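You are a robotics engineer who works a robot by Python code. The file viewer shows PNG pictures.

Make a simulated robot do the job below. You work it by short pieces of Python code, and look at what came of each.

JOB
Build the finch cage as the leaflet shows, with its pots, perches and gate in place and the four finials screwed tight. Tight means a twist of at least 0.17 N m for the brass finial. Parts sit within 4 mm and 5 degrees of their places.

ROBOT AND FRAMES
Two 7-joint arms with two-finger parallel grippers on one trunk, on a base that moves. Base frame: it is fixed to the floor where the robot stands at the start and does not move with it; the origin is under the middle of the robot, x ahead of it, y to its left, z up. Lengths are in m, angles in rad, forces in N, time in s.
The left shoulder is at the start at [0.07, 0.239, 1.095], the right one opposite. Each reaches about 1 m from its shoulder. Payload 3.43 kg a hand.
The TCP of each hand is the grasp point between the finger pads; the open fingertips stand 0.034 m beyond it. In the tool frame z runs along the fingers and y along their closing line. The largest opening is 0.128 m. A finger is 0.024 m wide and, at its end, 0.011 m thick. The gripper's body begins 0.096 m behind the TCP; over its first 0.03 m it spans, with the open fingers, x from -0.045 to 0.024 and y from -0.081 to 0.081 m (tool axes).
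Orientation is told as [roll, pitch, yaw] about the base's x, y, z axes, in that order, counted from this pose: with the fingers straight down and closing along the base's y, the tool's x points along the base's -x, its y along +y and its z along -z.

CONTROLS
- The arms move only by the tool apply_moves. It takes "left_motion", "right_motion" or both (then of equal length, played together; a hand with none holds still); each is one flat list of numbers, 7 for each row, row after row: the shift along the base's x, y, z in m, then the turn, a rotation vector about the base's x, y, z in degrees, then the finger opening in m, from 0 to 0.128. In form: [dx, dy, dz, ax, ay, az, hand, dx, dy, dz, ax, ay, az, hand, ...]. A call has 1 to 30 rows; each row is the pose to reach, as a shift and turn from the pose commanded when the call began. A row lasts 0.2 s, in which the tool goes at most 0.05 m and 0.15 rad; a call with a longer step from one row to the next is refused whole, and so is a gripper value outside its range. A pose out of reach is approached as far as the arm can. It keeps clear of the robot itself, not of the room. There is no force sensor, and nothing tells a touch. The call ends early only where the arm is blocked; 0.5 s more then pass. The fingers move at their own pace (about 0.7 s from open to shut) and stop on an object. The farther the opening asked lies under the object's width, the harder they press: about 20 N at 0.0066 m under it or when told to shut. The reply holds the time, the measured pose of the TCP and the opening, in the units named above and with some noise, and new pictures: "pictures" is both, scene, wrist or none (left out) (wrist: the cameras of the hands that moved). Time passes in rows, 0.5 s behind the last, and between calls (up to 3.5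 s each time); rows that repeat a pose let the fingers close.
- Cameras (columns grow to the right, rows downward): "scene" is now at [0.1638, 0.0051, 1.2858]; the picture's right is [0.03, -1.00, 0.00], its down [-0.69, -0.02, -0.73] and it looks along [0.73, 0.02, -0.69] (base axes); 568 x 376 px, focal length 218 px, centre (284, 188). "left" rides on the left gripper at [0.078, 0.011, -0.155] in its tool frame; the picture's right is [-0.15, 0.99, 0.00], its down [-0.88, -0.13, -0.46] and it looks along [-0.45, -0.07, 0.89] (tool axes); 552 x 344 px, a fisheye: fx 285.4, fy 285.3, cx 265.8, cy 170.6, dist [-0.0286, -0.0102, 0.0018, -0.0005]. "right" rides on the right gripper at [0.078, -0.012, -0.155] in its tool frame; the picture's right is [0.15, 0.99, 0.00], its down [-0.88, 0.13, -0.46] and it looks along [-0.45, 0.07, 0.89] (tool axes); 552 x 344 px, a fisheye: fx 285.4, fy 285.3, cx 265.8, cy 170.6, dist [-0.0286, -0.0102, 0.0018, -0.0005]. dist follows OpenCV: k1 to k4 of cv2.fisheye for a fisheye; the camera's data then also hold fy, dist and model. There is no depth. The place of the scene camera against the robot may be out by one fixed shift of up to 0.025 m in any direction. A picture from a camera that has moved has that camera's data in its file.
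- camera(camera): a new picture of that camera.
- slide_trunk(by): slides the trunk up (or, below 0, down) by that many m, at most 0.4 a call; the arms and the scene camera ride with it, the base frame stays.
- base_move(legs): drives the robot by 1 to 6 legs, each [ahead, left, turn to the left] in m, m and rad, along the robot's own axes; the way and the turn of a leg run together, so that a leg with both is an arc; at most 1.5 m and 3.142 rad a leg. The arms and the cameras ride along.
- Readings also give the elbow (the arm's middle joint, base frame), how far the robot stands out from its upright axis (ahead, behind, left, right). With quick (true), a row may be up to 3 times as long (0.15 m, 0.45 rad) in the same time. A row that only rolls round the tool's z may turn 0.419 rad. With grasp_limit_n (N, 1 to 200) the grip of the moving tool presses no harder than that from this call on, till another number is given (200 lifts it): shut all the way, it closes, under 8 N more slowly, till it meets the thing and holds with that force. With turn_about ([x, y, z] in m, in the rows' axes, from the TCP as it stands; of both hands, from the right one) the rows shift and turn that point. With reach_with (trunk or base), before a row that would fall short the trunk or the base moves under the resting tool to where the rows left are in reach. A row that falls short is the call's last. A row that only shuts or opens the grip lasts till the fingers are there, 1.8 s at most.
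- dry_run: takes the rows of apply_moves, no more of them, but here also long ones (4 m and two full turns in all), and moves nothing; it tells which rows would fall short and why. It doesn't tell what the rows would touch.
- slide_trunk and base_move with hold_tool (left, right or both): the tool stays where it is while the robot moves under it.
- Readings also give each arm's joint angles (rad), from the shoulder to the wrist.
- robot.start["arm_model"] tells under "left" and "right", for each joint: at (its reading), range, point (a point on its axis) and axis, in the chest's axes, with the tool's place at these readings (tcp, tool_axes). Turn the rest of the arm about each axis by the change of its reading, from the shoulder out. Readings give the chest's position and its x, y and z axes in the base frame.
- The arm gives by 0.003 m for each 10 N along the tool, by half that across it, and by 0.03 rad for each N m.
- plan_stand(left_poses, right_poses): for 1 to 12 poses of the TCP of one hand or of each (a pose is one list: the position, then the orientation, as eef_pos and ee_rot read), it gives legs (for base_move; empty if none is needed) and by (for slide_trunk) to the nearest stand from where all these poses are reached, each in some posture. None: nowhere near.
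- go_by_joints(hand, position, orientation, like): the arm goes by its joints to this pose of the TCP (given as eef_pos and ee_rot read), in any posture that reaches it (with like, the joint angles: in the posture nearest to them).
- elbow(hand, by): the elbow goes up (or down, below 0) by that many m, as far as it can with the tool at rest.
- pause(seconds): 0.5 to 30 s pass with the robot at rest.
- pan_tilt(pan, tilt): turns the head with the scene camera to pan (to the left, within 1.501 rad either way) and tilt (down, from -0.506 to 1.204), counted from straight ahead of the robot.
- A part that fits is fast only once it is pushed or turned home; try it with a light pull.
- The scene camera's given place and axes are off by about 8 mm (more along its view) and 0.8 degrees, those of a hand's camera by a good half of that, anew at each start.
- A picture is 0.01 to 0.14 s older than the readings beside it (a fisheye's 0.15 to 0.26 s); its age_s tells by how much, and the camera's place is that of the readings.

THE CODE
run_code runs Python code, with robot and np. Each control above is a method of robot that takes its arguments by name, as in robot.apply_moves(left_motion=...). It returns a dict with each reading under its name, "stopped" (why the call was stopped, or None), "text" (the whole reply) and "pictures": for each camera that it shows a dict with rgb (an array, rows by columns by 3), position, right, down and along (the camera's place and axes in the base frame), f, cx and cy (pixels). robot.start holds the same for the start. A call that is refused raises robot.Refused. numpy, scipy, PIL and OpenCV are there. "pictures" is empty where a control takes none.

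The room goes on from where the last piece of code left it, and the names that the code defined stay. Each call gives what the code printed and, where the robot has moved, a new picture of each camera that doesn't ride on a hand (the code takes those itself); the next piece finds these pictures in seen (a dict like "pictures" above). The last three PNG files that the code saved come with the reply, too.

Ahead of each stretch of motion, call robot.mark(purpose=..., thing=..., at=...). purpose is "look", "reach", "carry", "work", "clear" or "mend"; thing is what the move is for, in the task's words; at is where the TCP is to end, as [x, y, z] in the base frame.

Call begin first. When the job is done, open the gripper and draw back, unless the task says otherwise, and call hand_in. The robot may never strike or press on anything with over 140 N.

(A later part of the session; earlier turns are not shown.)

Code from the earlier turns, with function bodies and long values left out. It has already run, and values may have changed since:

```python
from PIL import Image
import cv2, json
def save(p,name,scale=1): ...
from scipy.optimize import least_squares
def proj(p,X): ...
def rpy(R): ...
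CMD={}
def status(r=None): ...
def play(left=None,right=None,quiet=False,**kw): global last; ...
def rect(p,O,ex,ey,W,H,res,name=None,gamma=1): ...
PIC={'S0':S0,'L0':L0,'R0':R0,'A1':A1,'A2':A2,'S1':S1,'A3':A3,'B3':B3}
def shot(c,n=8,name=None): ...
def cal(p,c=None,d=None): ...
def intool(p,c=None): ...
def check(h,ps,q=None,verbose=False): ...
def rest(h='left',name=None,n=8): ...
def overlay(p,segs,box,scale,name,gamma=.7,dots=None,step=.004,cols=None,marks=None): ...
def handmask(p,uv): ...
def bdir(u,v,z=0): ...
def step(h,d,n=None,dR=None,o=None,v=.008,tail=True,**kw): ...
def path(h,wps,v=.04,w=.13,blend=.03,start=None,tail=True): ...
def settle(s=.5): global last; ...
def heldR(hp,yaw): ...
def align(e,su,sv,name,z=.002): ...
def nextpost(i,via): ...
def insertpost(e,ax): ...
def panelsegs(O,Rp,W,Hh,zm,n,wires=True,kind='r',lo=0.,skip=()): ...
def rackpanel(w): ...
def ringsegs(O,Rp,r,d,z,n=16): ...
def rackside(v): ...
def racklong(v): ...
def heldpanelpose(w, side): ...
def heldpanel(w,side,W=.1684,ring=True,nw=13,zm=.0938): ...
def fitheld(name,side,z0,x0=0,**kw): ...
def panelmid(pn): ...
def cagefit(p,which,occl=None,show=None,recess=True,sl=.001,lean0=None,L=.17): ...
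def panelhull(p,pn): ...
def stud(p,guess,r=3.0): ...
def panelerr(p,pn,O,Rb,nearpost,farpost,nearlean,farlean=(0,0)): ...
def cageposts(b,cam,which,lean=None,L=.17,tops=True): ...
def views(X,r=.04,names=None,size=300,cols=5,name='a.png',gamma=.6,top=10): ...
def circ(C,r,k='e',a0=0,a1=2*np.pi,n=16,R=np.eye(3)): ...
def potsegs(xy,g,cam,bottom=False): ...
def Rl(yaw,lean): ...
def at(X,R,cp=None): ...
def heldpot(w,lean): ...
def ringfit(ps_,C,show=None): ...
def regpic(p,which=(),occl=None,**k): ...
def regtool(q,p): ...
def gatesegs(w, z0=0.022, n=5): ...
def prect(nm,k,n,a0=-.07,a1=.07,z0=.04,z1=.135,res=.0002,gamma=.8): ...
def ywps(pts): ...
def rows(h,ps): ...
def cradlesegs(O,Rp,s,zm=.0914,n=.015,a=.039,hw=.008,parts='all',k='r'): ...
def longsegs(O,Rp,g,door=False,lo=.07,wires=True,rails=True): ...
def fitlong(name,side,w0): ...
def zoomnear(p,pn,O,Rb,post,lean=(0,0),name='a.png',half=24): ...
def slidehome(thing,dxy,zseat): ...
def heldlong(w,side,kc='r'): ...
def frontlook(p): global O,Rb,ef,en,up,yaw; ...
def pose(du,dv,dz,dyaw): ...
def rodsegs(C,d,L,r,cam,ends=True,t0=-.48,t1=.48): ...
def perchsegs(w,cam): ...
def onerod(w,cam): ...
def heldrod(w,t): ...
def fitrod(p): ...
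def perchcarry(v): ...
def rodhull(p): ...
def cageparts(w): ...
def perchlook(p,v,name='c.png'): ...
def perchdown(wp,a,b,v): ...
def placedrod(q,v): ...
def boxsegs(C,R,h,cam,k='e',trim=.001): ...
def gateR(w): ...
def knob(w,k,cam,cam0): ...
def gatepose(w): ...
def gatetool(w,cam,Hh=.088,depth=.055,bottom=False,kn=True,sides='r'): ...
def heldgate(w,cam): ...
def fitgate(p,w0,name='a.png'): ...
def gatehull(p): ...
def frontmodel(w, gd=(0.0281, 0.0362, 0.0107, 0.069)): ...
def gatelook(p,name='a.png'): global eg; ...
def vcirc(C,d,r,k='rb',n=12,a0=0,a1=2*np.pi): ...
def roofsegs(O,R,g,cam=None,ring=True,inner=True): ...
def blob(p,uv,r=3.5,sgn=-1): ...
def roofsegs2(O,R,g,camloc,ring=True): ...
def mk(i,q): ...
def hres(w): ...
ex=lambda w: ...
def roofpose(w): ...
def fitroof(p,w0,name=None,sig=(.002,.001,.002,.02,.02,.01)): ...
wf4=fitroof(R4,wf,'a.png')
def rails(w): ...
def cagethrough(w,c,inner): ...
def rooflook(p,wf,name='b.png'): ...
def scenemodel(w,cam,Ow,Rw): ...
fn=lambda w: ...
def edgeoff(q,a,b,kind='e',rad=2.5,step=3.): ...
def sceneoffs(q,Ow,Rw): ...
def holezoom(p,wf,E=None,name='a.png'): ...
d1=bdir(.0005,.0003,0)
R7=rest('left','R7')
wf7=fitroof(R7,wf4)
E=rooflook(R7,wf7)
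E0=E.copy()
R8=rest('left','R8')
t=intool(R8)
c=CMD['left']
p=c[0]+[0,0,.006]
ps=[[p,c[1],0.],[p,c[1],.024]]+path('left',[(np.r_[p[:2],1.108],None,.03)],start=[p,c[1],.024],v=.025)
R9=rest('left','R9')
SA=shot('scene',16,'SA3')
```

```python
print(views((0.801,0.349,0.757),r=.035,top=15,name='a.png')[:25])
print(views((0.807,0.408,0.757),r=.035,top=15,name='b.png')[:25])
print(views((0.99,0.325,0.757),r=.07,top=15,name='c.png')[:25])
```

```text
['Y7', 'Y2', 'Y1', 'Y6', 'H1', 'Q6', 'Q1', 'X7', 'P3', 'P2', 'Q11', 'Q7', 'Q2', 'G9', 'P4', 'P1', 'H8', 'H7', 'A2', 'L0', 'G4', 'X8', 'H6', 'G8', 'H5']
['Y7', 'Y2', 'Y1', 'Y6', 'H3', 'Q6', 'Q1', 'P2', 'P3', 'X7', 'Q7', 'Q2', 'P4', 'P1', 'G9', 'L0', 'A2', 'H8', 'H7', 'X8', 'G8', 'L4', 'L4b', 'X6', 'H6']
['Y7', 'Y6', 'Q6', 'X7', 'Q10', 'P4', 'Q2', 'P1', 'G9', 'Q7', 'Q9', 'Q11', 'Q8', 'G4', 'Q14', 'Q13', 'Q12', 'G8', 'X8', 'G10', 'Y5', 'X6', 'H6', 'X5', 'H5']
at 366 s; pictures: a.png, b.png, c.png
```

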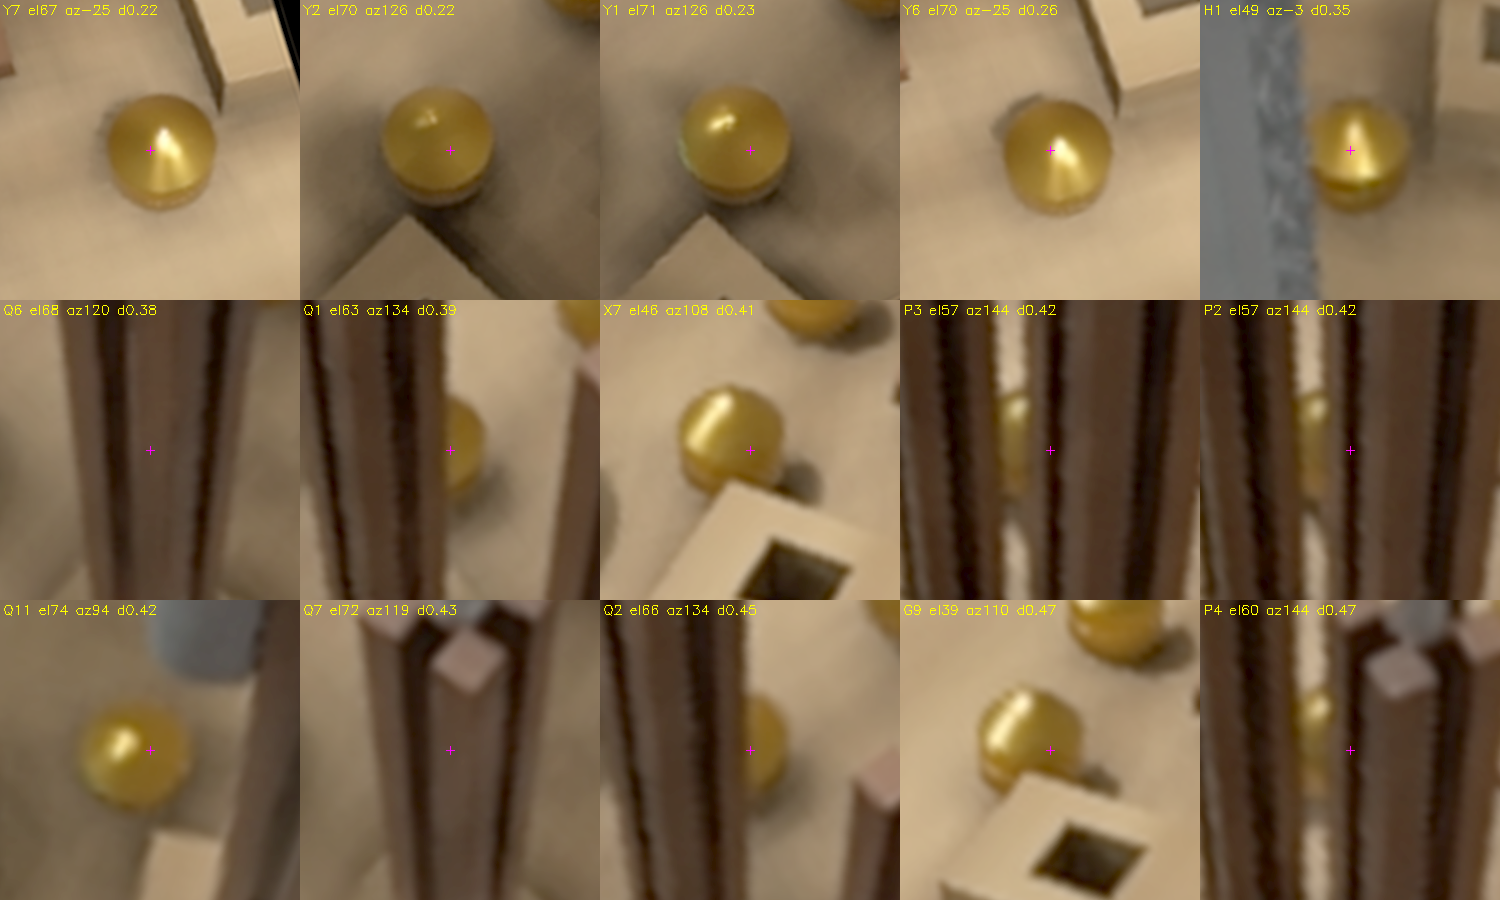

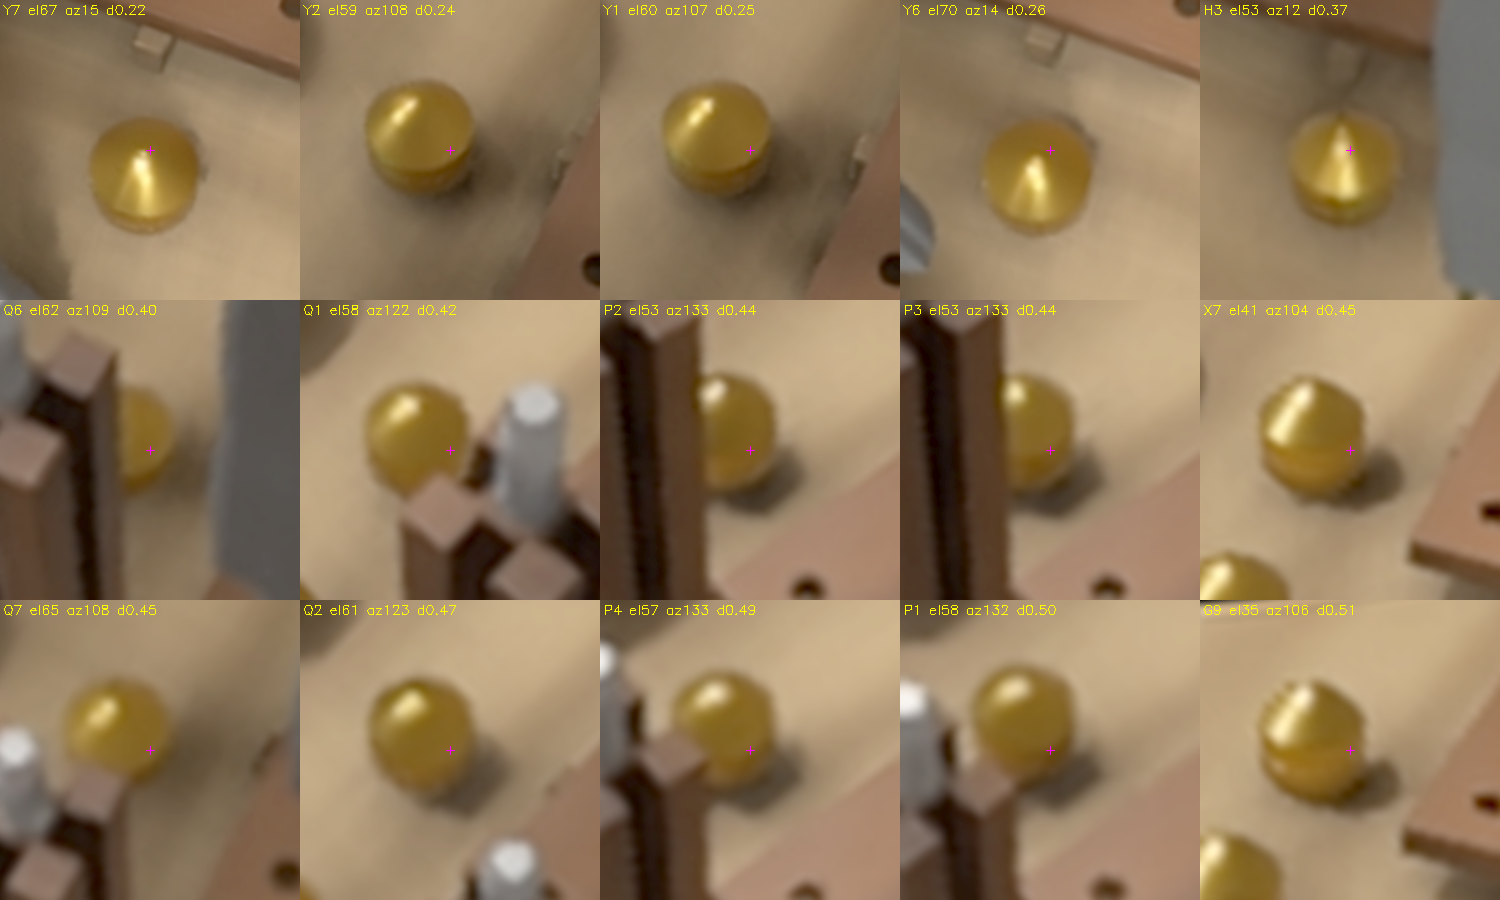

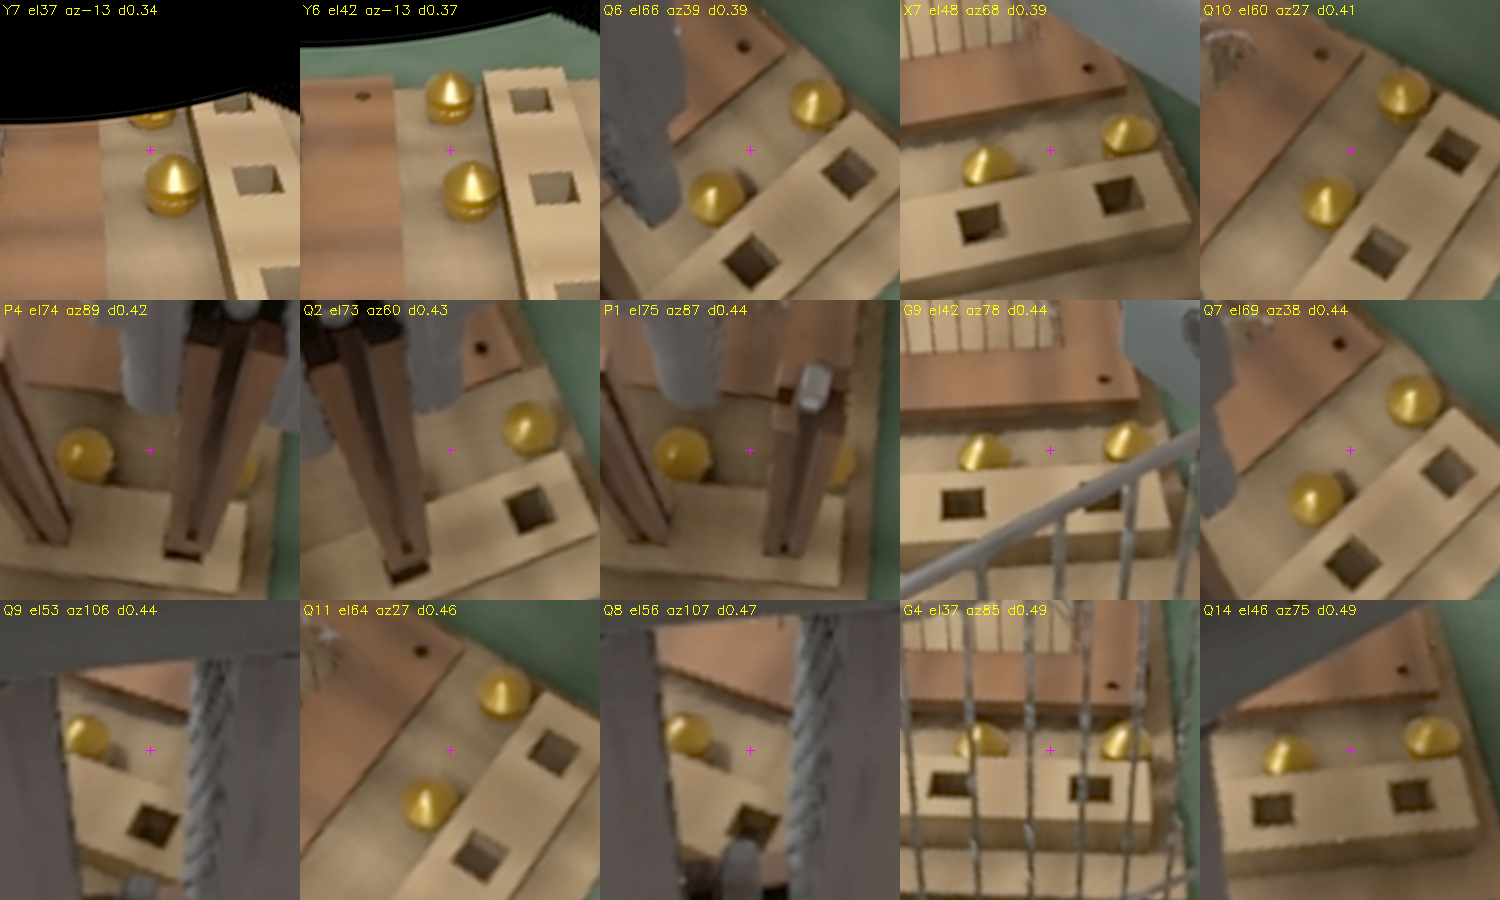

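```python
print(views((0.96,0.321,0.759),r=.025,names=['Y7','Y6','Q10','Q6','X7','H1','A2','L0','H7','H8','H3','H2'],top=10,name='a.png'))
print(views((0.803,0.414,0.759),r=.025,names=['G9','G8','G10','X7','X8','H7','H8','A2','L0','X6','G4','H6','H5','H4'],top=15,name='b.png'))
save(PIC['SA3'],'c.png',2)
```

```text
['Y7', 'Y6', 'Q6', 'X7', 'Q10', 'H8', 'H7', 'A2']
['X7', 'L0', 'G9', 'A2', 'H7', 'X8', 'G8', 'X6', 'H6', 'H5', 'G10', 'H4']
at 366 s; pictures: a.png, b.png, c.png
```

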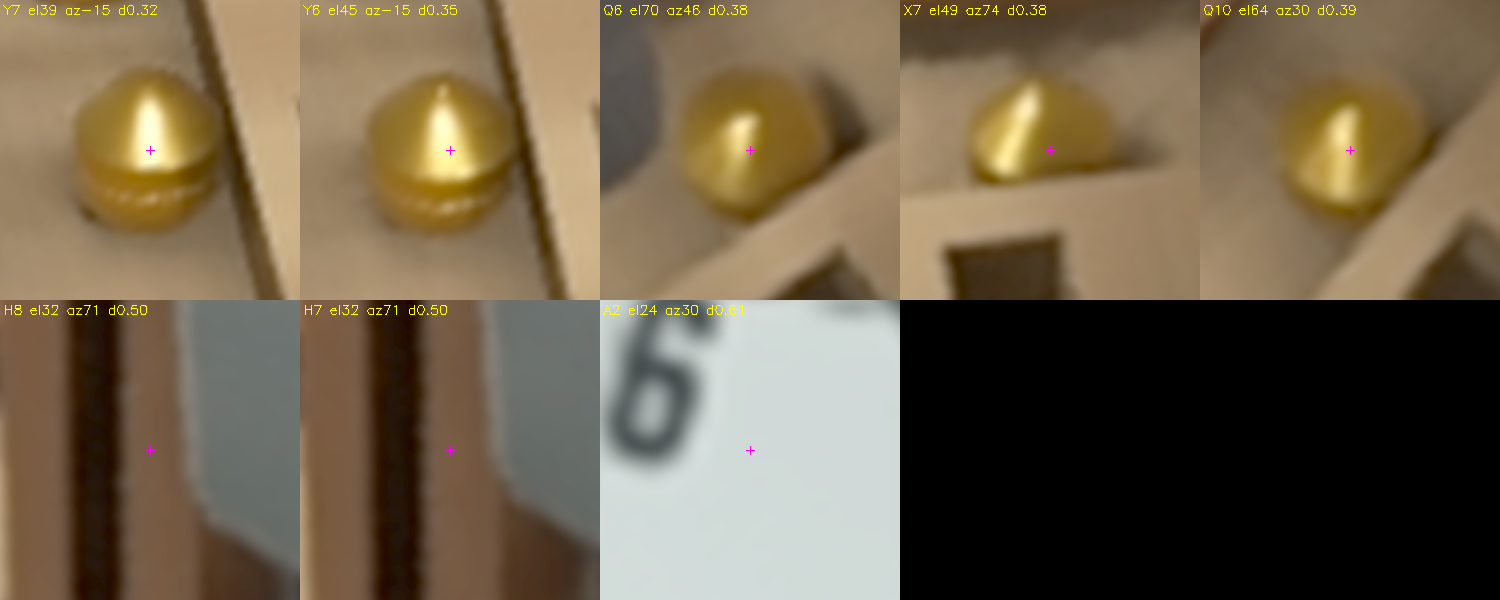

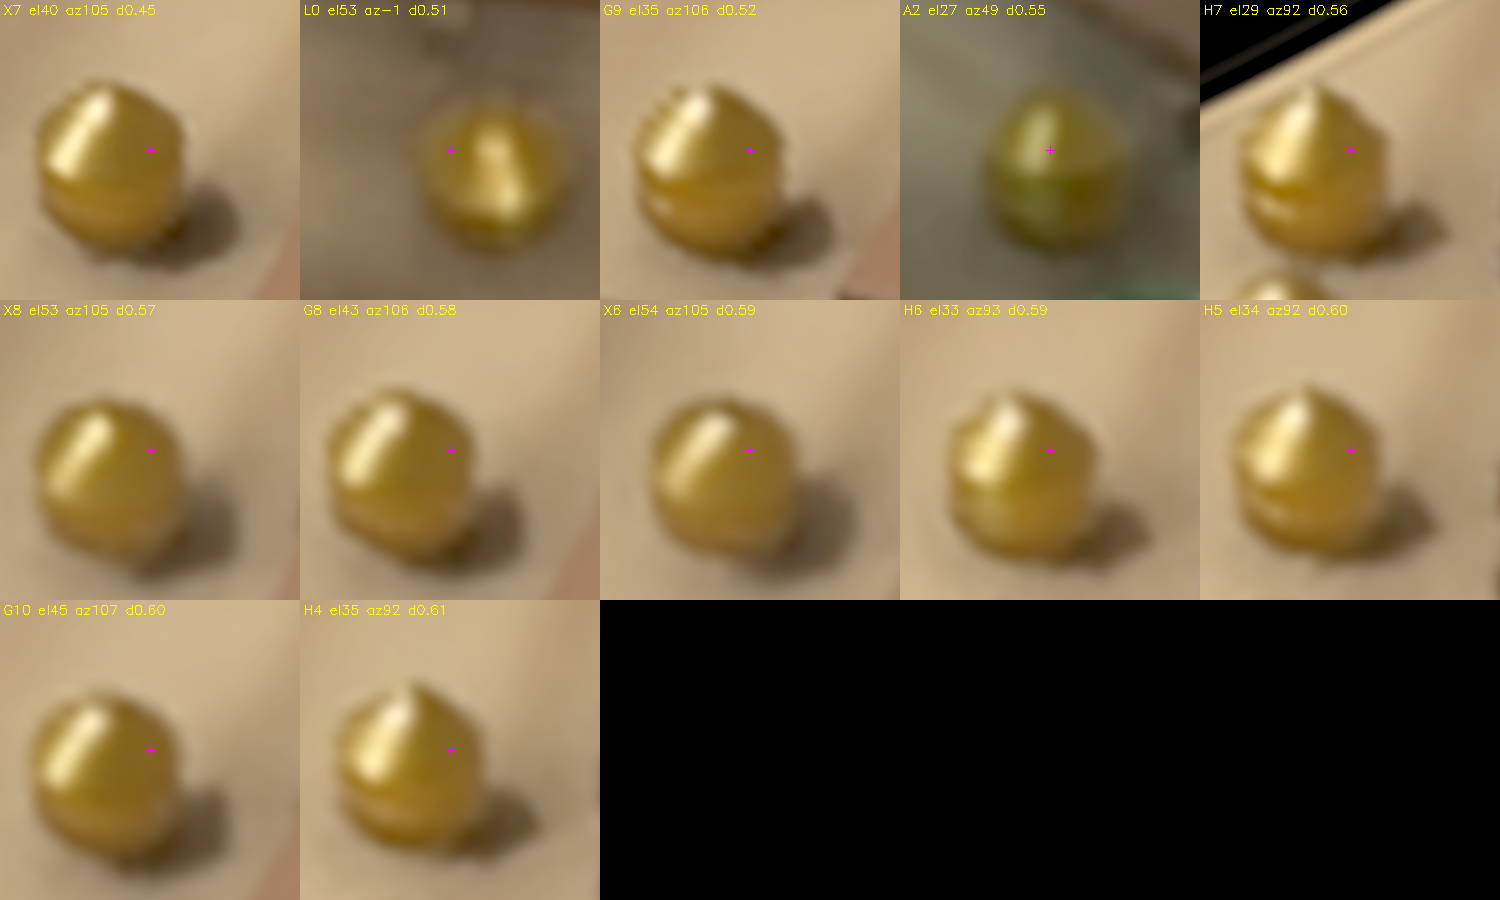

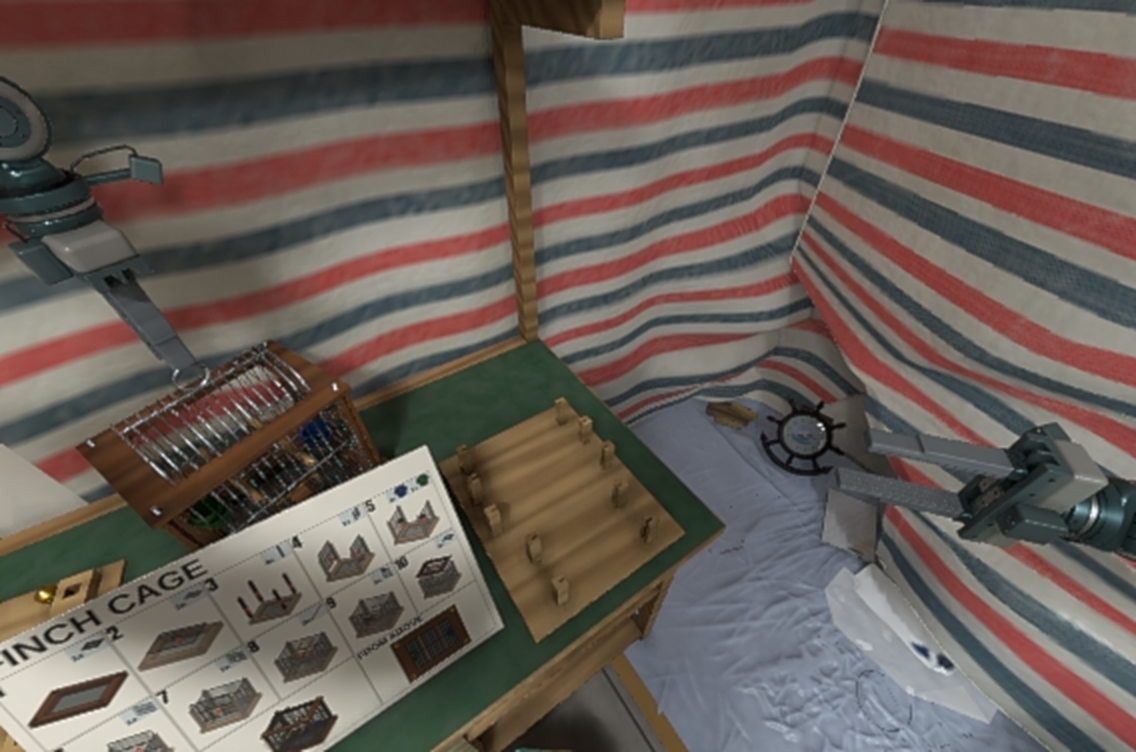

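```python
from scipy.ndimage import map_coordinates, gaussian_filter
def finpts(C,sh,Rm=np.eye(3)):
    R,zb,H,r0=sh; t=np.linspace(0,2*np.pi,48,endpoint=False); e=np.stack([np.cos(t),np.sin(t),0*t],1)
    P=np.r_[e*r0,e*R+[0,0,zb],e*.001+[0,0,H]]
    return np.array(C)+P@Rm.T
def brass(p):
    if 'brass' not in p:
        f=p['f32'] if 'f32' in p else p['rgb'].astype(np.float32)
        p['brass']=gaussian_filter((f[...,2]+3)/(f[...,1]+3),.4)
    return p['brass']
def support(q,P,nr):
    return (proj(q,P)@nr.T).max(0)
def finedges(q,P,rad=2.5,n=40,mask=True,ch=None):
    uv=proj(q,P); H=cv2.convexHull(uv.astype(np.float32))[:,0].astype(float); H=np.r_[H,H[:1]]
    L=np.r_[0,np.cumsum(np.linalg.norm(np.diff(H,axis=0),axis=1))]; s=np.linspace(0,L[-1],n,endpoint=False)
    pt=np.stack([np.interp(s,L,H[:,0]),np.interp(s,L,H[:,1])],1); tg=np.roll(pt,-1,0)-np.roll(pt,1,0); nr=np.stack([tg[:,1],-tg[:,0]],1); nr/=np.linalg.norm(nr,axis=1)[:,None]
    if np.sum(nr*(pt-pt.mean(0)))<0: nr=-nr
    g=brass(q.get('raw',q)) if ch is None else ch; ts=np.arange(-rad-1,rad+1.01,.125); out=[]
    ok=handmask(q,pt) if (mask and q['cam']!='scene') else np.ones(n,bool)
    for a,nn,k in zip(pt,nr,ok):
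        if not k: continue
        X=a+ts[:,None]*nn; v=map_coordinates(g,[X[:,1],X[:,0]],order=3,prefilter=False); d=v[16:]-v[:-16]; i=np.argmax(d)
        if 0<i<len(d)-1 and d[i]>.1: out.append((a+ts[8+i]*nn,nn))
    return np.array([o[0] for o in out]).reshape(-1,2),np.array([o[1] for o in out]).reshape(-1,2)
def finfit(items,v0,sig,rads=(4,2.5,2),show=None,mask=True):
    """items: (picture, fn(v)->points)"""
    v0=np.array(v0,float); v=v0.copy(); sig=np.array(sig,float)
    for rad in rads:
        E=[finedges(q,fn(v),rad,mask=mask) for q,fn in items]
        def res(w,raw=False):
            r=[support(q,fn(w),nr)-np.sum(uv*nr,1) for (q,fn),(uv,nr) in zip(items,E)]
            if raw: return r
            e=np.concatenate(r); f=.3*max(rad/2,1); return np.r_[np.sign(e)*f*np.sqrt(np.log1p((e/f)**2))/.4,(w-v0)/sig]
        s=least_squares(res,v,x_scale=np.minimum(sig,.01)); v=s.x
    sd=np.sqrt(np.diag(np.linalg.inv(s.jac.T@s.jac))); r=res(v,True)
    print('n',[len(e) for e in r],'med',[round(float(np.median(np.abs(e))),2) if len(e) else None for e in r])
    if show:
        ims=[]
        for (q,fn),(uv,nr) in zip(items,E):
            U=proj(q,fn(v)); c=np.round(U.mean(0)).astype(int); hw=int(np.ptp(U,axis=0).max()*.8)+2; sc=300/(2*hw)
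            M=np.array([[sc,0,150-sc*c[0]],[0,sc,150-sc*c[1]]]); im=cv2.warpAffine(q['rgb'],M,(300,300),flags=cv2.INTER_CUBIC); im=((im/255.)**.6*255).astype(np.uint8)
            cv2.polylines(im,[(cv2.convexHull(U.astype(np.float32))[:,0]*sc+M[:,2]).round().astype(np.int32)],True,(255,0,255),1)
            for a in uv: cv2.circle(im,tuple((a*sc+M[:,2]).round().astype(int).tolist()),2,(0,255,0),-1)
            cv2.putText(im,str(q['name']),(3,14),0,.45,(255,255,0),1); ims.append(im)
        cols=min(5,len(ims))
        while len(ims)%cols: ims.append(np.zeros_like(ims[0]))
        Image.fromarray(np.vstack([np.hstack(ims[i:i+cols]) for i in range(0,len(ims),cols)])).save(show)
    return v,sd
obs={0:['Y7','Y6','Y2','Y1','X7','Q11'],1:['Y7','Y6','Y2','Y1','X7','G9','H7','H4','H3'],2:['Y7','Y6','Q6','Q10','P4'],3:['Y6','Q6','Q10','Q2','Q7']}
F0=np.array([[.799,.3465],[.7985,.4105],[.961,.322],[1.024,.321]])
items=[(cal(PIC[n]),(lambda w,k=k:finpts([w[2*k],w[2*k+1],w[8]],w[9:13]))) for k in obs for n in obs[k]]
v,sd=finfit(items,np.r_[F0.ravel(),.747,.0125,.013,.028,.011],np.r_[[.01]*8,.003,.002,.003,.004,.002],show='a.png')
print(np.round(v,4),np.round(sd*1e3,2))
```

```text
n [40, 40, 36, 37, 33, 36, 40, 40, 37, 39, 38, 36, 27, 36, 30, 38, 37, 28, 38, 30, 40, 37, 36, 36, 33] med [0.66, 0.54, 0.36, 0.32, 0.98, 1.23, 0.47, 1.13, 0.25, 0.44, 0.63, 0.87, 1.05, 1.01, 0.33, 0.35, 0.38, 0.18, 0.55, 1.18, 0.42, 0.59, 0.69, 0.42, 0.31]
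[0.7979 0.348  0.7987 0.4076 0.9597 0.3219 1.0257 0.316  0.7502 0.0122 0.0129 0.0259 0.0102] [0.06 0.07 0.07 0.08 0.12 0.11 0.13 0.13 0.24 0.05 0.27 0.29 0.1 ]
at 366 s; pictures: a.png
```

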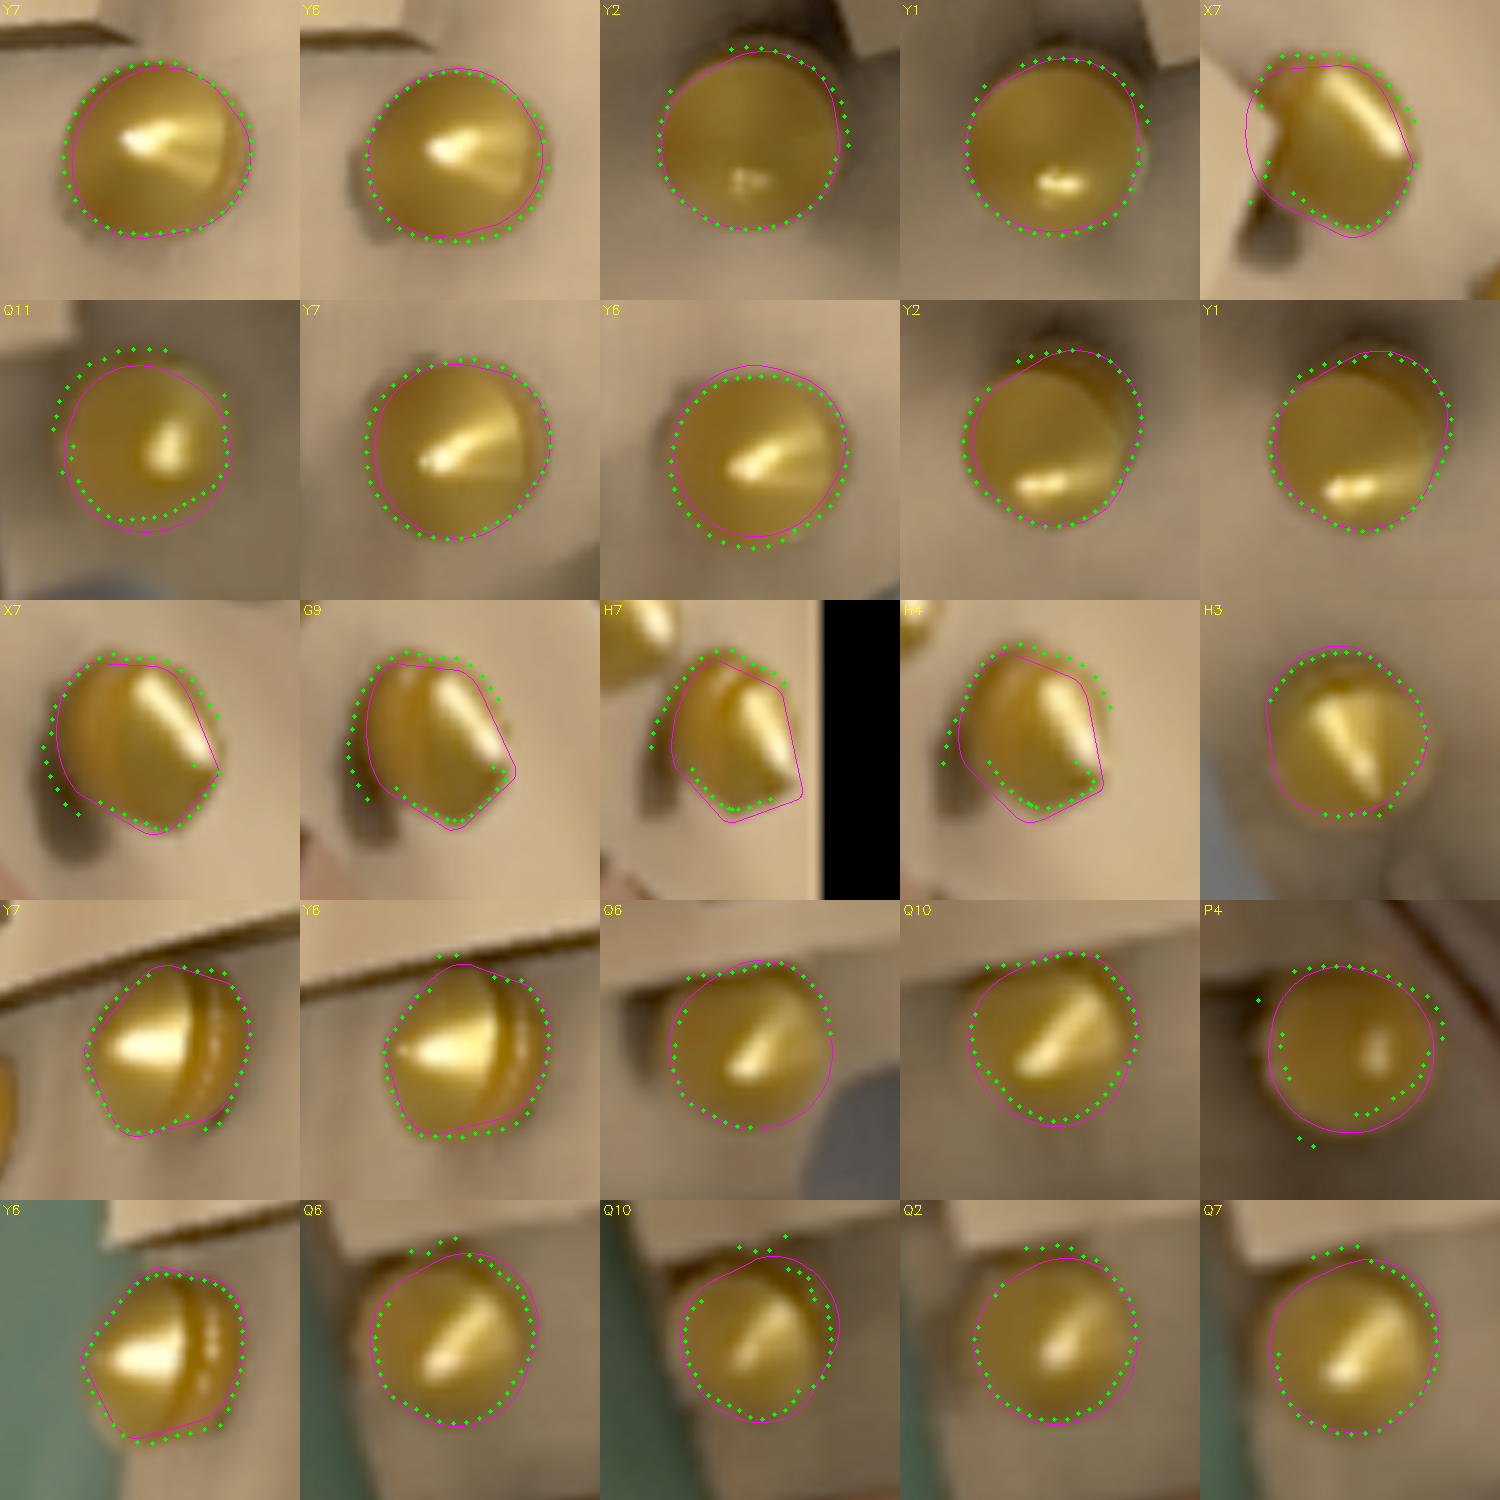

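```python
FIN=v[:8].reshape(4,2).copy(); SH=np.array([.0124,.0135,.027,.0108])
for n,p in PIC.items():
    if p['cam']!='scene' and 'tcp' in p:
        P=np.array([[x,y,z] for x in (-.045,.024) for y in (-.081,.081) for z in (-.096,-.126)])@p['Rt'].T+p['tcp']
        if max(P[:,0].max(),p['position'][0]+.02)>1.15: print(n,np.round(p['tcp'],3),'yaw',round(np.degrees(rpy(p['Rt'])[2])),'max x',np.round(P[np.argmax(P[:,0])],3),'cam',np.round(p['position'],3),'open',p['open'])
print(views((1.23,-0.08,1.12),r=.25,top=15,name='a.png',gamma=.7))
```

```text
P5 [ 1.136 -0.079  1.009] yaw 24 max x [ 1.21  -0.135  1.135] cam [ 1.062 -0.1    1.164] open 0.0177
P5b [ 1.136 -0.079  1.009] yaw 24 max x [ 1.21  -0.135  1.135] cam [ 1.062 -0.1    1.164] open 0.0177
P6 [ 1.14  -0.084  0.988] yaw 24 max x [ 1.214 -0.14   1.114] cam [ 1.065 -0.106  1.143] open 0.0177
P7 [ 1.141 -0.084  0.988] yaw 24 max x [ 1.215 -0.14   1.114] cam [ 1.065 -0.106  1.143] open 0.0177
P8 [ 1.14  -0.081  0.988] yaw 24 max x [ 1.214 -0.138  1.113] cam [ 1.066 -0.103  1.142] open 0.0177
P9 [ 1.138 -0.081  0.982] yaw 23 max x [ 1.211 -0.138  1.078] cam [ 1.062 -0.101  1.136] open 0.0177
P10 [ 1.14  -0.08   0.961] yaw 23 max x [ 1.212 -0.137  1.057] cam [ 1.063 -0.1    1.116] open 0.0177
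P11 [ 1.139 -0.081  0.961] yaw 23 max x [ 1.212 -0.138  1.057] cam [ 1.062 -0.1    1.114] open 0.0177
P12 [ 1.139 -0.08   0.964] yaw 23 max x [ 1.212 -0.137  1.06 ] cam [ 1.061 -0.101  1.118] open 0.0177
P13 [ 1.141 -0.082  0.958] yaw 23 max x [ 1.214 -0.139  1.054] cam [ 1.064 -0.103  1.114] open 0.0176
P14 [ 1.141 -0.079  0.965] yaw 23 max x [ 1.214 -0.135  1.061] cam [ 1.064 -0.1    1.118] open 0.0177
W4 [ 1.072 -0.144  1.11 ] yaw -156 max x [ 1.126 -0.209  1.206] cam [ 1.148 -0.126  1.266] open 0.0029
W5 [ 1.06  -0.112  1.092] yaw -156 max x [ 1.114 -0.177  1.188] cam [ 1.135 -0.094  1.248] open 0.0029
W6 [ 1.061 -0.115  1.088] yaw -156 max x [ 1.116 -0.18   1.184] cam [ 1.136 -0.096  1.244] open 0.0029
W7 [ 1.058 -0.116  1.079] yaw -156 max x [ 1.112 -0.181  1.175] cam [ 1.133 -0.097  1.235] open 0.0029
W8 [ 1.058 -0.115  0.901] yaw -156 max x [ 1.112 -0.18   0.997] cam [ 1.133 -0.096  1.057] open 0.0029
W9 [ 1.059 -0.116  0.896] yaw -156 max x [ 1.114 -0.181  1.022] cam [ 1.133 -0.096  1.052] open 0.0029
W10 [ 1.06  -0.116  1.072] yaw -156 max x [ 1.114 -0.181  1.197] cam [ 1.134 -0.096  1.226] open 0.0235
Z4 [1.095 0.021 1.09 ] yaw 114 max x [1.179 0.031 1.186] cam [ 1.114 -0.055  1.244] open 0.0029
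Z5 [1.096 0.019 1.092] yaw 114 max x [1.179 0.029 1.188] cam [ 1.114 -0.057  1.247] open 0.0029
Z6 [1.094 0.019 1.09 ] yaw 114 max x [1.178 0.031 1.187] cam [ 1.115 -0.055  1.245] open 0.0029
Z7 [1.095 0.018 1.09 ] yaw 114 max x [1.178 0.029 1.186] cam [ 1.114 -0.057  1.246] open 0.0029
Z8 [1.096 0.019 1.081] yaw 114 max x [1.18  0.029 1.207] cam [ 1.116 -0.057  1.236] open 0.0029
Z9 [1.094 0.02  0.898] yaw 114 max x [1.179 0.03  1.024] cam [ 1.114 -0.057  1.054] open 0.0029
Z10 [1.096 0.017 1.061] yaw 114 max x [1.18  0.028 1.186] cam [ 1.116 -0.059  1.214] open 0.0237
['A3', 'S4', 'A11', 'SA1', 'SA2', 'SA3', 'S3', 'S0', 'S2', 'S1']
at 366 s; pictures: a.png
```

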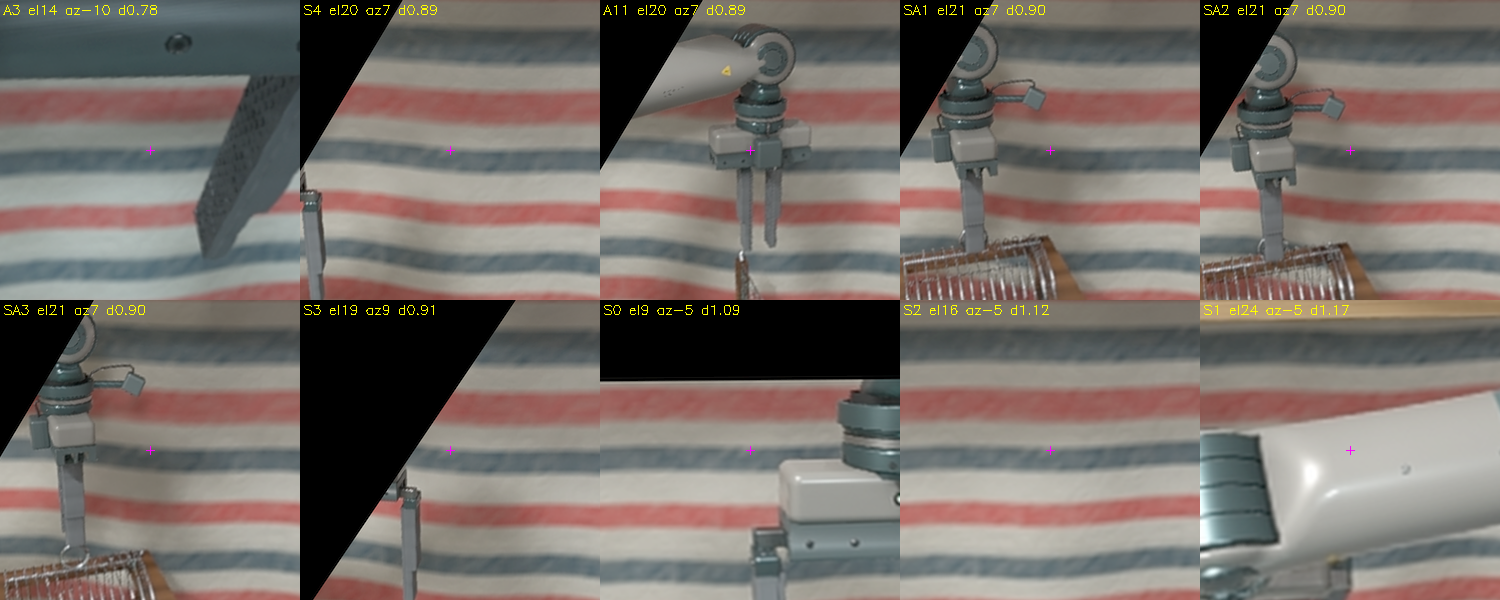

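```python
def strips(X,names,y0=.1,W=.36,z0=1.4,Hh=.7,res=.002,name='a.png'):
    ims=[]
    for n in names:
        q=cal(PIC[n]); im=rect(q,[X,y0,z0],[0,-1,0],[0,0,-1],W,Hh,res,None,.6).copy()
        cv2.putText(im,n,(3,14),0,.45,(255,255,0),1)
        for z in np.arange(.7,1.4,.1): cv2.line(im,(0,int((z0-z)/res)),(10,int((z0-z)/res)),(255,255,0),1); cv2.putText(im,f'{z:.1f}',(12,int((z0-z)/res)+4),0,.35,(255,255,0),1)
        ims.append(im)
    k=8
    while len(ims)%k: ims.append(np.zeros_like(ims[0]))
    Image.fromarray(np.vstack([np.hstack(ims[i:i+k]) for i in range(0,len(ims),k)])).save(name)
L=[]
for n,p in PIC.items():
    q=cal(p); 
    for z in (1.12,1.05,1.0,.95,.9):
        X=np.array([1.24,-.08,z]); d=X-q['position']; uv=proj(q,X); H_,W_=q['rgb'].shape[:2]
        if d@q['along']>0 and 3<uv[0]<W_-3 and 3<uv[1]<H_-3 and (p['cam']=='scene' or handmask(q,uv[None])[0]):
            L.append((n,z,round(np.degrees(np.arcsin(-d[2]/np.linalg.norm(d)))),round(np.degrees(np.arctan2(d[1],d[0]))))); break
print(L)
strips(1.24,[l[0] for l in L][:32])
```

```text
[('S0', 1.12, 9, -5), ('A1', 0.9, 8, 4), ('A2', 0.9, 8, -9), ('S1', 1.12, 23, -5), ('A3', 1.12, 14, -10), ('S2', 1.12, 15, -5), ('S3', 1.12, 19, 8), ('S4', 1.12, 20, 7), ('Q3', 0.95, 34, 30), ('Q4', 0.95, 34, 30), ('Q5', 0.9, 36, 30), ('A11', 1.12, 19, 7), ('X1', 0.95, 14, 31), ('X3', 0.95, 40, -23), ('X4', 0.9, 42, -25), ('X5', 0.9, 42, -25), ('X6', 0.9, 41, -25), ('X8', 0.9, 39, -25), ('Y8', 0.9, 41, 13), ('Y10', 1.05, 35, 19), ('Z3', 0.95, 63, -6), ('F3', 1.05, 38, 6), ('F4', 1.0, 40, 7), ('F5', 1.0, 40, 8), ('F6', 1.0, 40, 8), ('F7', 1.0, 39, 8), ('F9', 0.95, 42, 8), ('R4', 1.05, 43, -1), ('SA1', 1.12, 21, 7), ('R5', 1.05, 41, -1), ('SA2', 1.12, 21, 7), ('R6', 1.05, 41, -1), ('R7', 1.05, 40, -1), ('R8', 1.05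, 39, -1), ('R9', 1.05, 45, -1), ('SA3', 1.12, 21, 7)]
at 366 s; pictures: a.png
```

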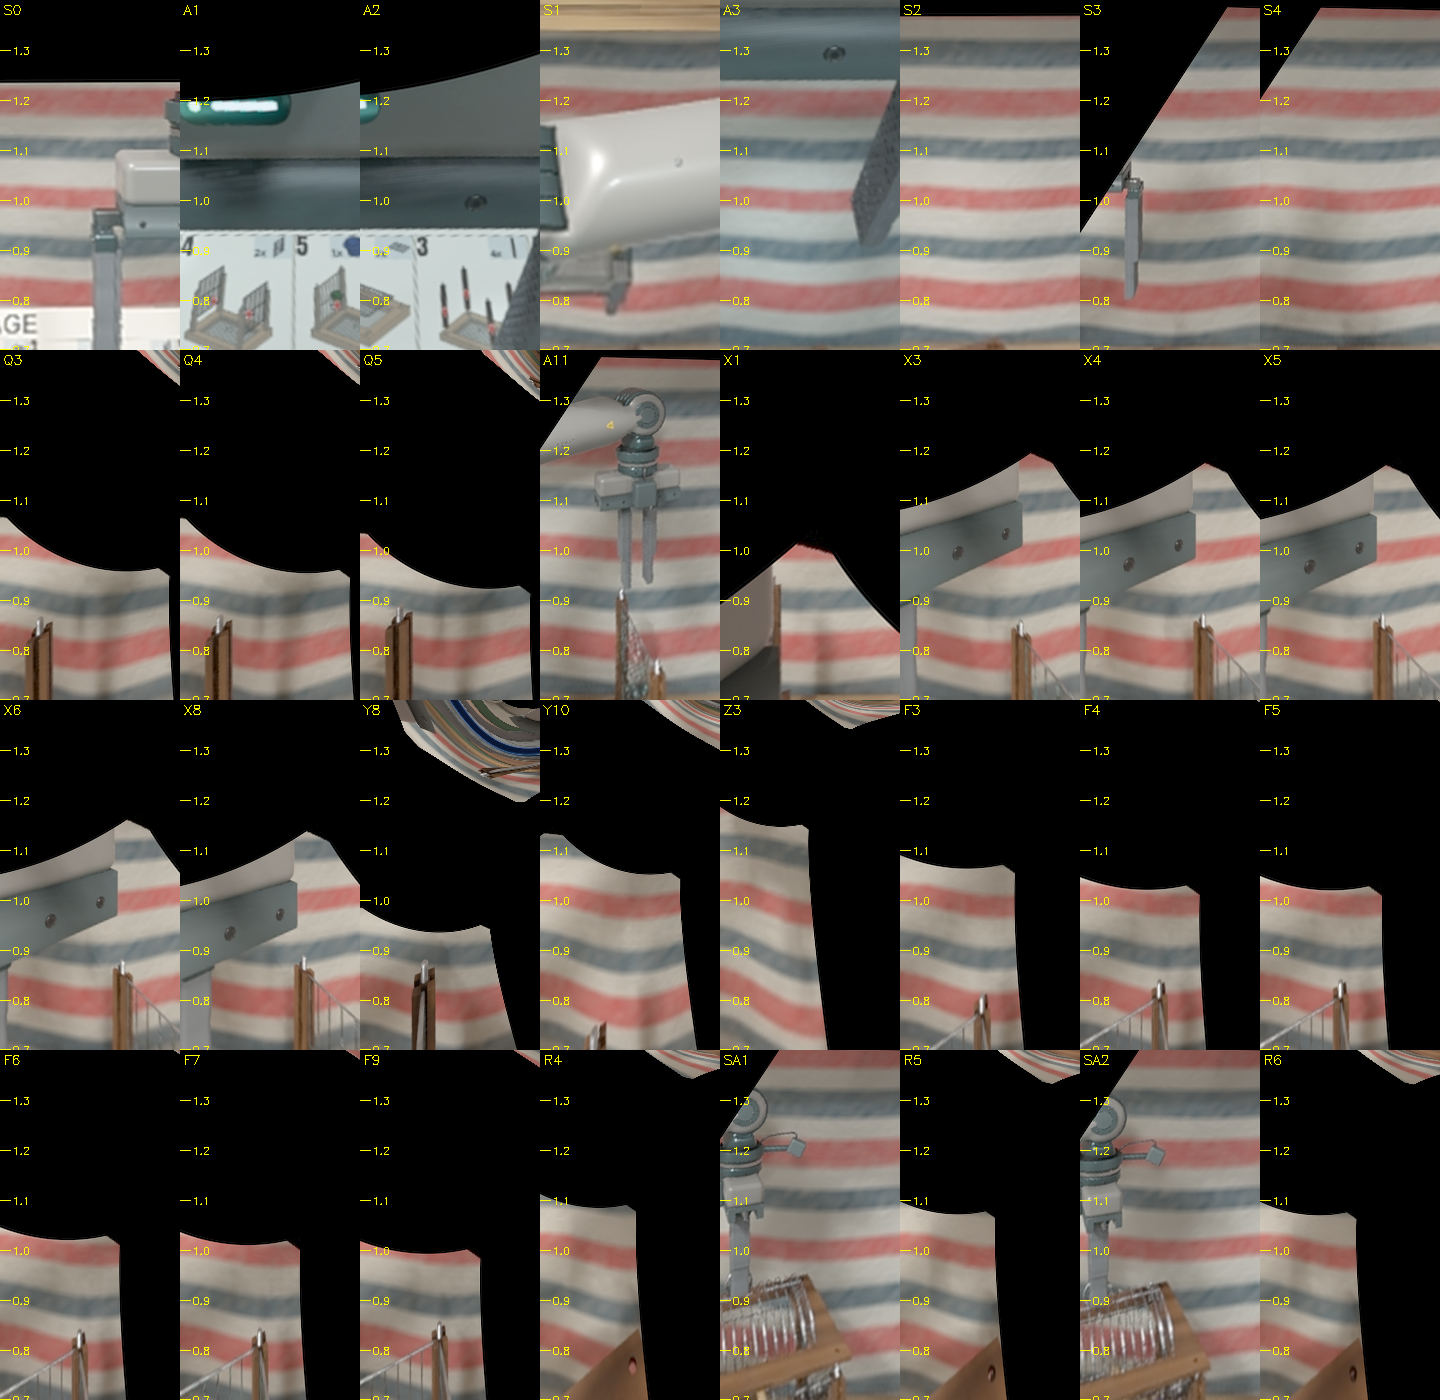

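```python
def stripez(n,X,y,z0,kind):
    p=PIC[n]; q=cal(p); zs=np.arange(z0-.07,z0+.07,.001); P=np.stack([zs*0+X,zs*0+y,zs],1); uv=proj(q,P); H_,W_=q['rgb'].shape[:2]
    ok=(uv[:,0]>1)&(uv[:,0]<W_-2)&(uv[:,1]>1)&(uv[:,1]<H_-2)
    f=p.get('f32',p['rgb'].astype(np.float32)); c=np.stack([map_coordinates(f[...,k],[uv[:,1],uv[:,0]],order=1) for k in range(3)],1)
    g=gaussian_filter(np.log(c[:,1 if kind=='r' else 0]+3),3); d=np.gradient(g); d[~ok]=0; d[:4]=0; d[-4:]=0
    return zs[np.argmin(d[:75])],zs[65+np.argmax(d[65:])],ok[20],ok[-20]
for z0,kind,names in ((1.1,'d',['S2','S4','A3','Z3','X3','SA3']),(1.0,'r',['S2','S4','A3','Z3','X3','R4','F3','Y10','SA3']),(1.2,'r',['S0','S2','S4','SA3'])):
  for y in (-.14,-.08,-.02):
    print('z',z0,'y',y,[(n,round(np.degrees(np.arctan2(cal(PIC[n])['position'][2]-z0,1.24-cal(PIC[n])['position'][0]))),*[round(float(t),3) for t in stripez(n,1.24,y,z0,kind)[:2]]) for n in names])
```

```text
z 1.1 y -0.14 [('S2', 16, 1.08, 1.119), ('S4', 21, 1.078, 1.117), ('A3', 15, 1.079, 1.119), ('Z3', 47, 1.03, 1.095), ('X3', 25, 1.103, 1.114), ('SA3', 22, 1.08, 1.119)]
z 1.1 y -0.08 [('S2', 16, 1.082, 1.118), ('S4', 21, 1.08, 1.116), ('A3', 15, 1.081, 1.117), ('Z3', 47, 1.03, 1.095), ('X3', 25, 1.076, 1.095), ('SA3', 22, 1.082, 1.118)]
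z 1.1 y -0.02 [('S2', 16, 1.084, 1.123), ('S4', 21, 1.082, 1.122), ('A3', 15, 1.081, 1.122), ('Z3', 47, 1.074, 1.118), ('X3', 25, 1.057, 1.095), ('SA3', 22, 1.083, 1.123)]
z 1.0 y -0.14 [('S2', 21, 0.983, 1.021), ('S4', 27, 0.981, 1.02), ('A3', 22, 0.979, 1.018), ('Z3', 59, 0.93, 0.995), ('X3', 38, 0.97, 1.014), ('R4', 50, 0.93, 0.995), ('F3', 45, 0.93, 0.995), ('Y10', 45, 0.971, 1.011), ('SA3', 27, 0.983, 1.022)]
z 1.0 y -0.08 [('S2', 21, 0.982, 1.02), ('S4', 27, 0.979, 1.018), ('A3', 22, 0.979, 1.017), ('Z3', 59, 0.951, 0.995), ('X3', 38, 0.977, 1.049), ('R4', 50, 0.963, 1.006), ('F3', 45, 0.969, 1.008), ('Y10', 45, 0.963, 1.009), ('SA3', 27, 0.98, 1.019)]
z 1.0 y -0.02 [('S2', 21, 0.985, 1.022), ('S4', 27, 0.982, 1.02), ('A3', 22, 0.983, 1.02), ('Z3', 59, 0.966, 1.007), ('X3', 38, 0.95, 1.008), ('R4', 50, 0.973, 1.012), ('F3', 45, 0.976, 1.015), ('Y10', 45, 0.971, 1.014), ('SA3', 27, 0.984, 1.022)]
z 1.2 y -0.14 [('S0', 5, 1.169, 1.221), ('S2', 12, 1.165, 1.219), ('S4', 15, 1.164, 1.217), ('SA3', 16, 1.165, 1.219)]
z 1.2 y -0.08 [('S0', 5, 1.168, 1.221), ('S2', 12, 1.167, 1.219), ('S4', 15, 1.165, 1.218), ('SA3', 16, 1.166, 1.219)]
z 1.2 y -0.02 [('S0', 5, 1.172, 1.222), ('S2', 12, 1.17, 1.222), ('S4', 15, 1.17, 1.221), ('SA3', 16, 1.174, 1.235)]
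at 366 s; pictures: none, as the robot has not moved
```

```python
ims=[]
for n,z in (('Y6',.767),('Y1',.767),('Q10',.767),('X7',.767)):
    q=cal(PIC[n]); im=rect(q,[.74,.44,z],[1,0,0],[0,-1,0],.34,.22,.0005,None,.6).copy()
    for x in np.arange(.74,1.08,.02): cv2.line(im,(int((x-.74)/.0005),0),(int((x-.74)/.0005),8),(255,255,0),1); cv2.putText(im,f'{x:.2f}',(int((x-.74)/.0005)-12,20),0,.33,(255,255,0),1)
    for y in np.arange(.24,.44,.02): cv2.line(im,(0,int((.44-y)/.0005)),(8,int((.44-y)/.0005)),(255,255,0),1); cv2.putText(im,f'{y:.2f}',(10,int((.44-y)/.0005)+4),0,.33,(255,255,0),1)
    for f in FIN: cv2.circle(im,(int((f[0]-.74)/.0005),int((.44-f[1])/.0005)),25,(255,0,255),1)
    ims.append(im[:440,:680])
Image.fromarray(np.vstack([np.hstack(ims[:2]),np.hstack(ims[2:])])).save('a.png')
status(); print(CMD['left'])
```

```text
left pos [ 1.0074 -0.0082  1.1091] rpy [0.007 0.001 1.984] open 0.0297 | err mm [-1.3 -1.   1.1] deg [-0.3 -0.   0.1]
   q [1.466, 1.204, -1.145, 1.702, -1.559, 1.899, -0.042] elbow [0.8402, 0.2681, 1.2409]
right pos [ 0.4303 -0.6172  1.0487] rpy [-1.571 -0.003  2.267] open 0.0593 | err mm [ 0.3  2.8 -1.3] deg [ 0.1  0.1 -0.1]
   q [0.374, 1.539, -0.92, 1.979, 0.14, 0.929, -0.62] elbow [-0.0384, -0.6966, 1.2148]
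t 366.2 chest [0.2696, -0.0987, 1.2429] base [0.2664, -0.0969, -0.623] stopped None
[array([ 1.0087, -0.0072,  1.108 ]), array([[ 0.4006, -0.9162, -0.0067],
       [-0.9162, -0.4006,  0.0016],
       [-0.0042,  0.0055, -1.    ]]), np.float64(0.03)]
at 366 s; pictures: a.png
```

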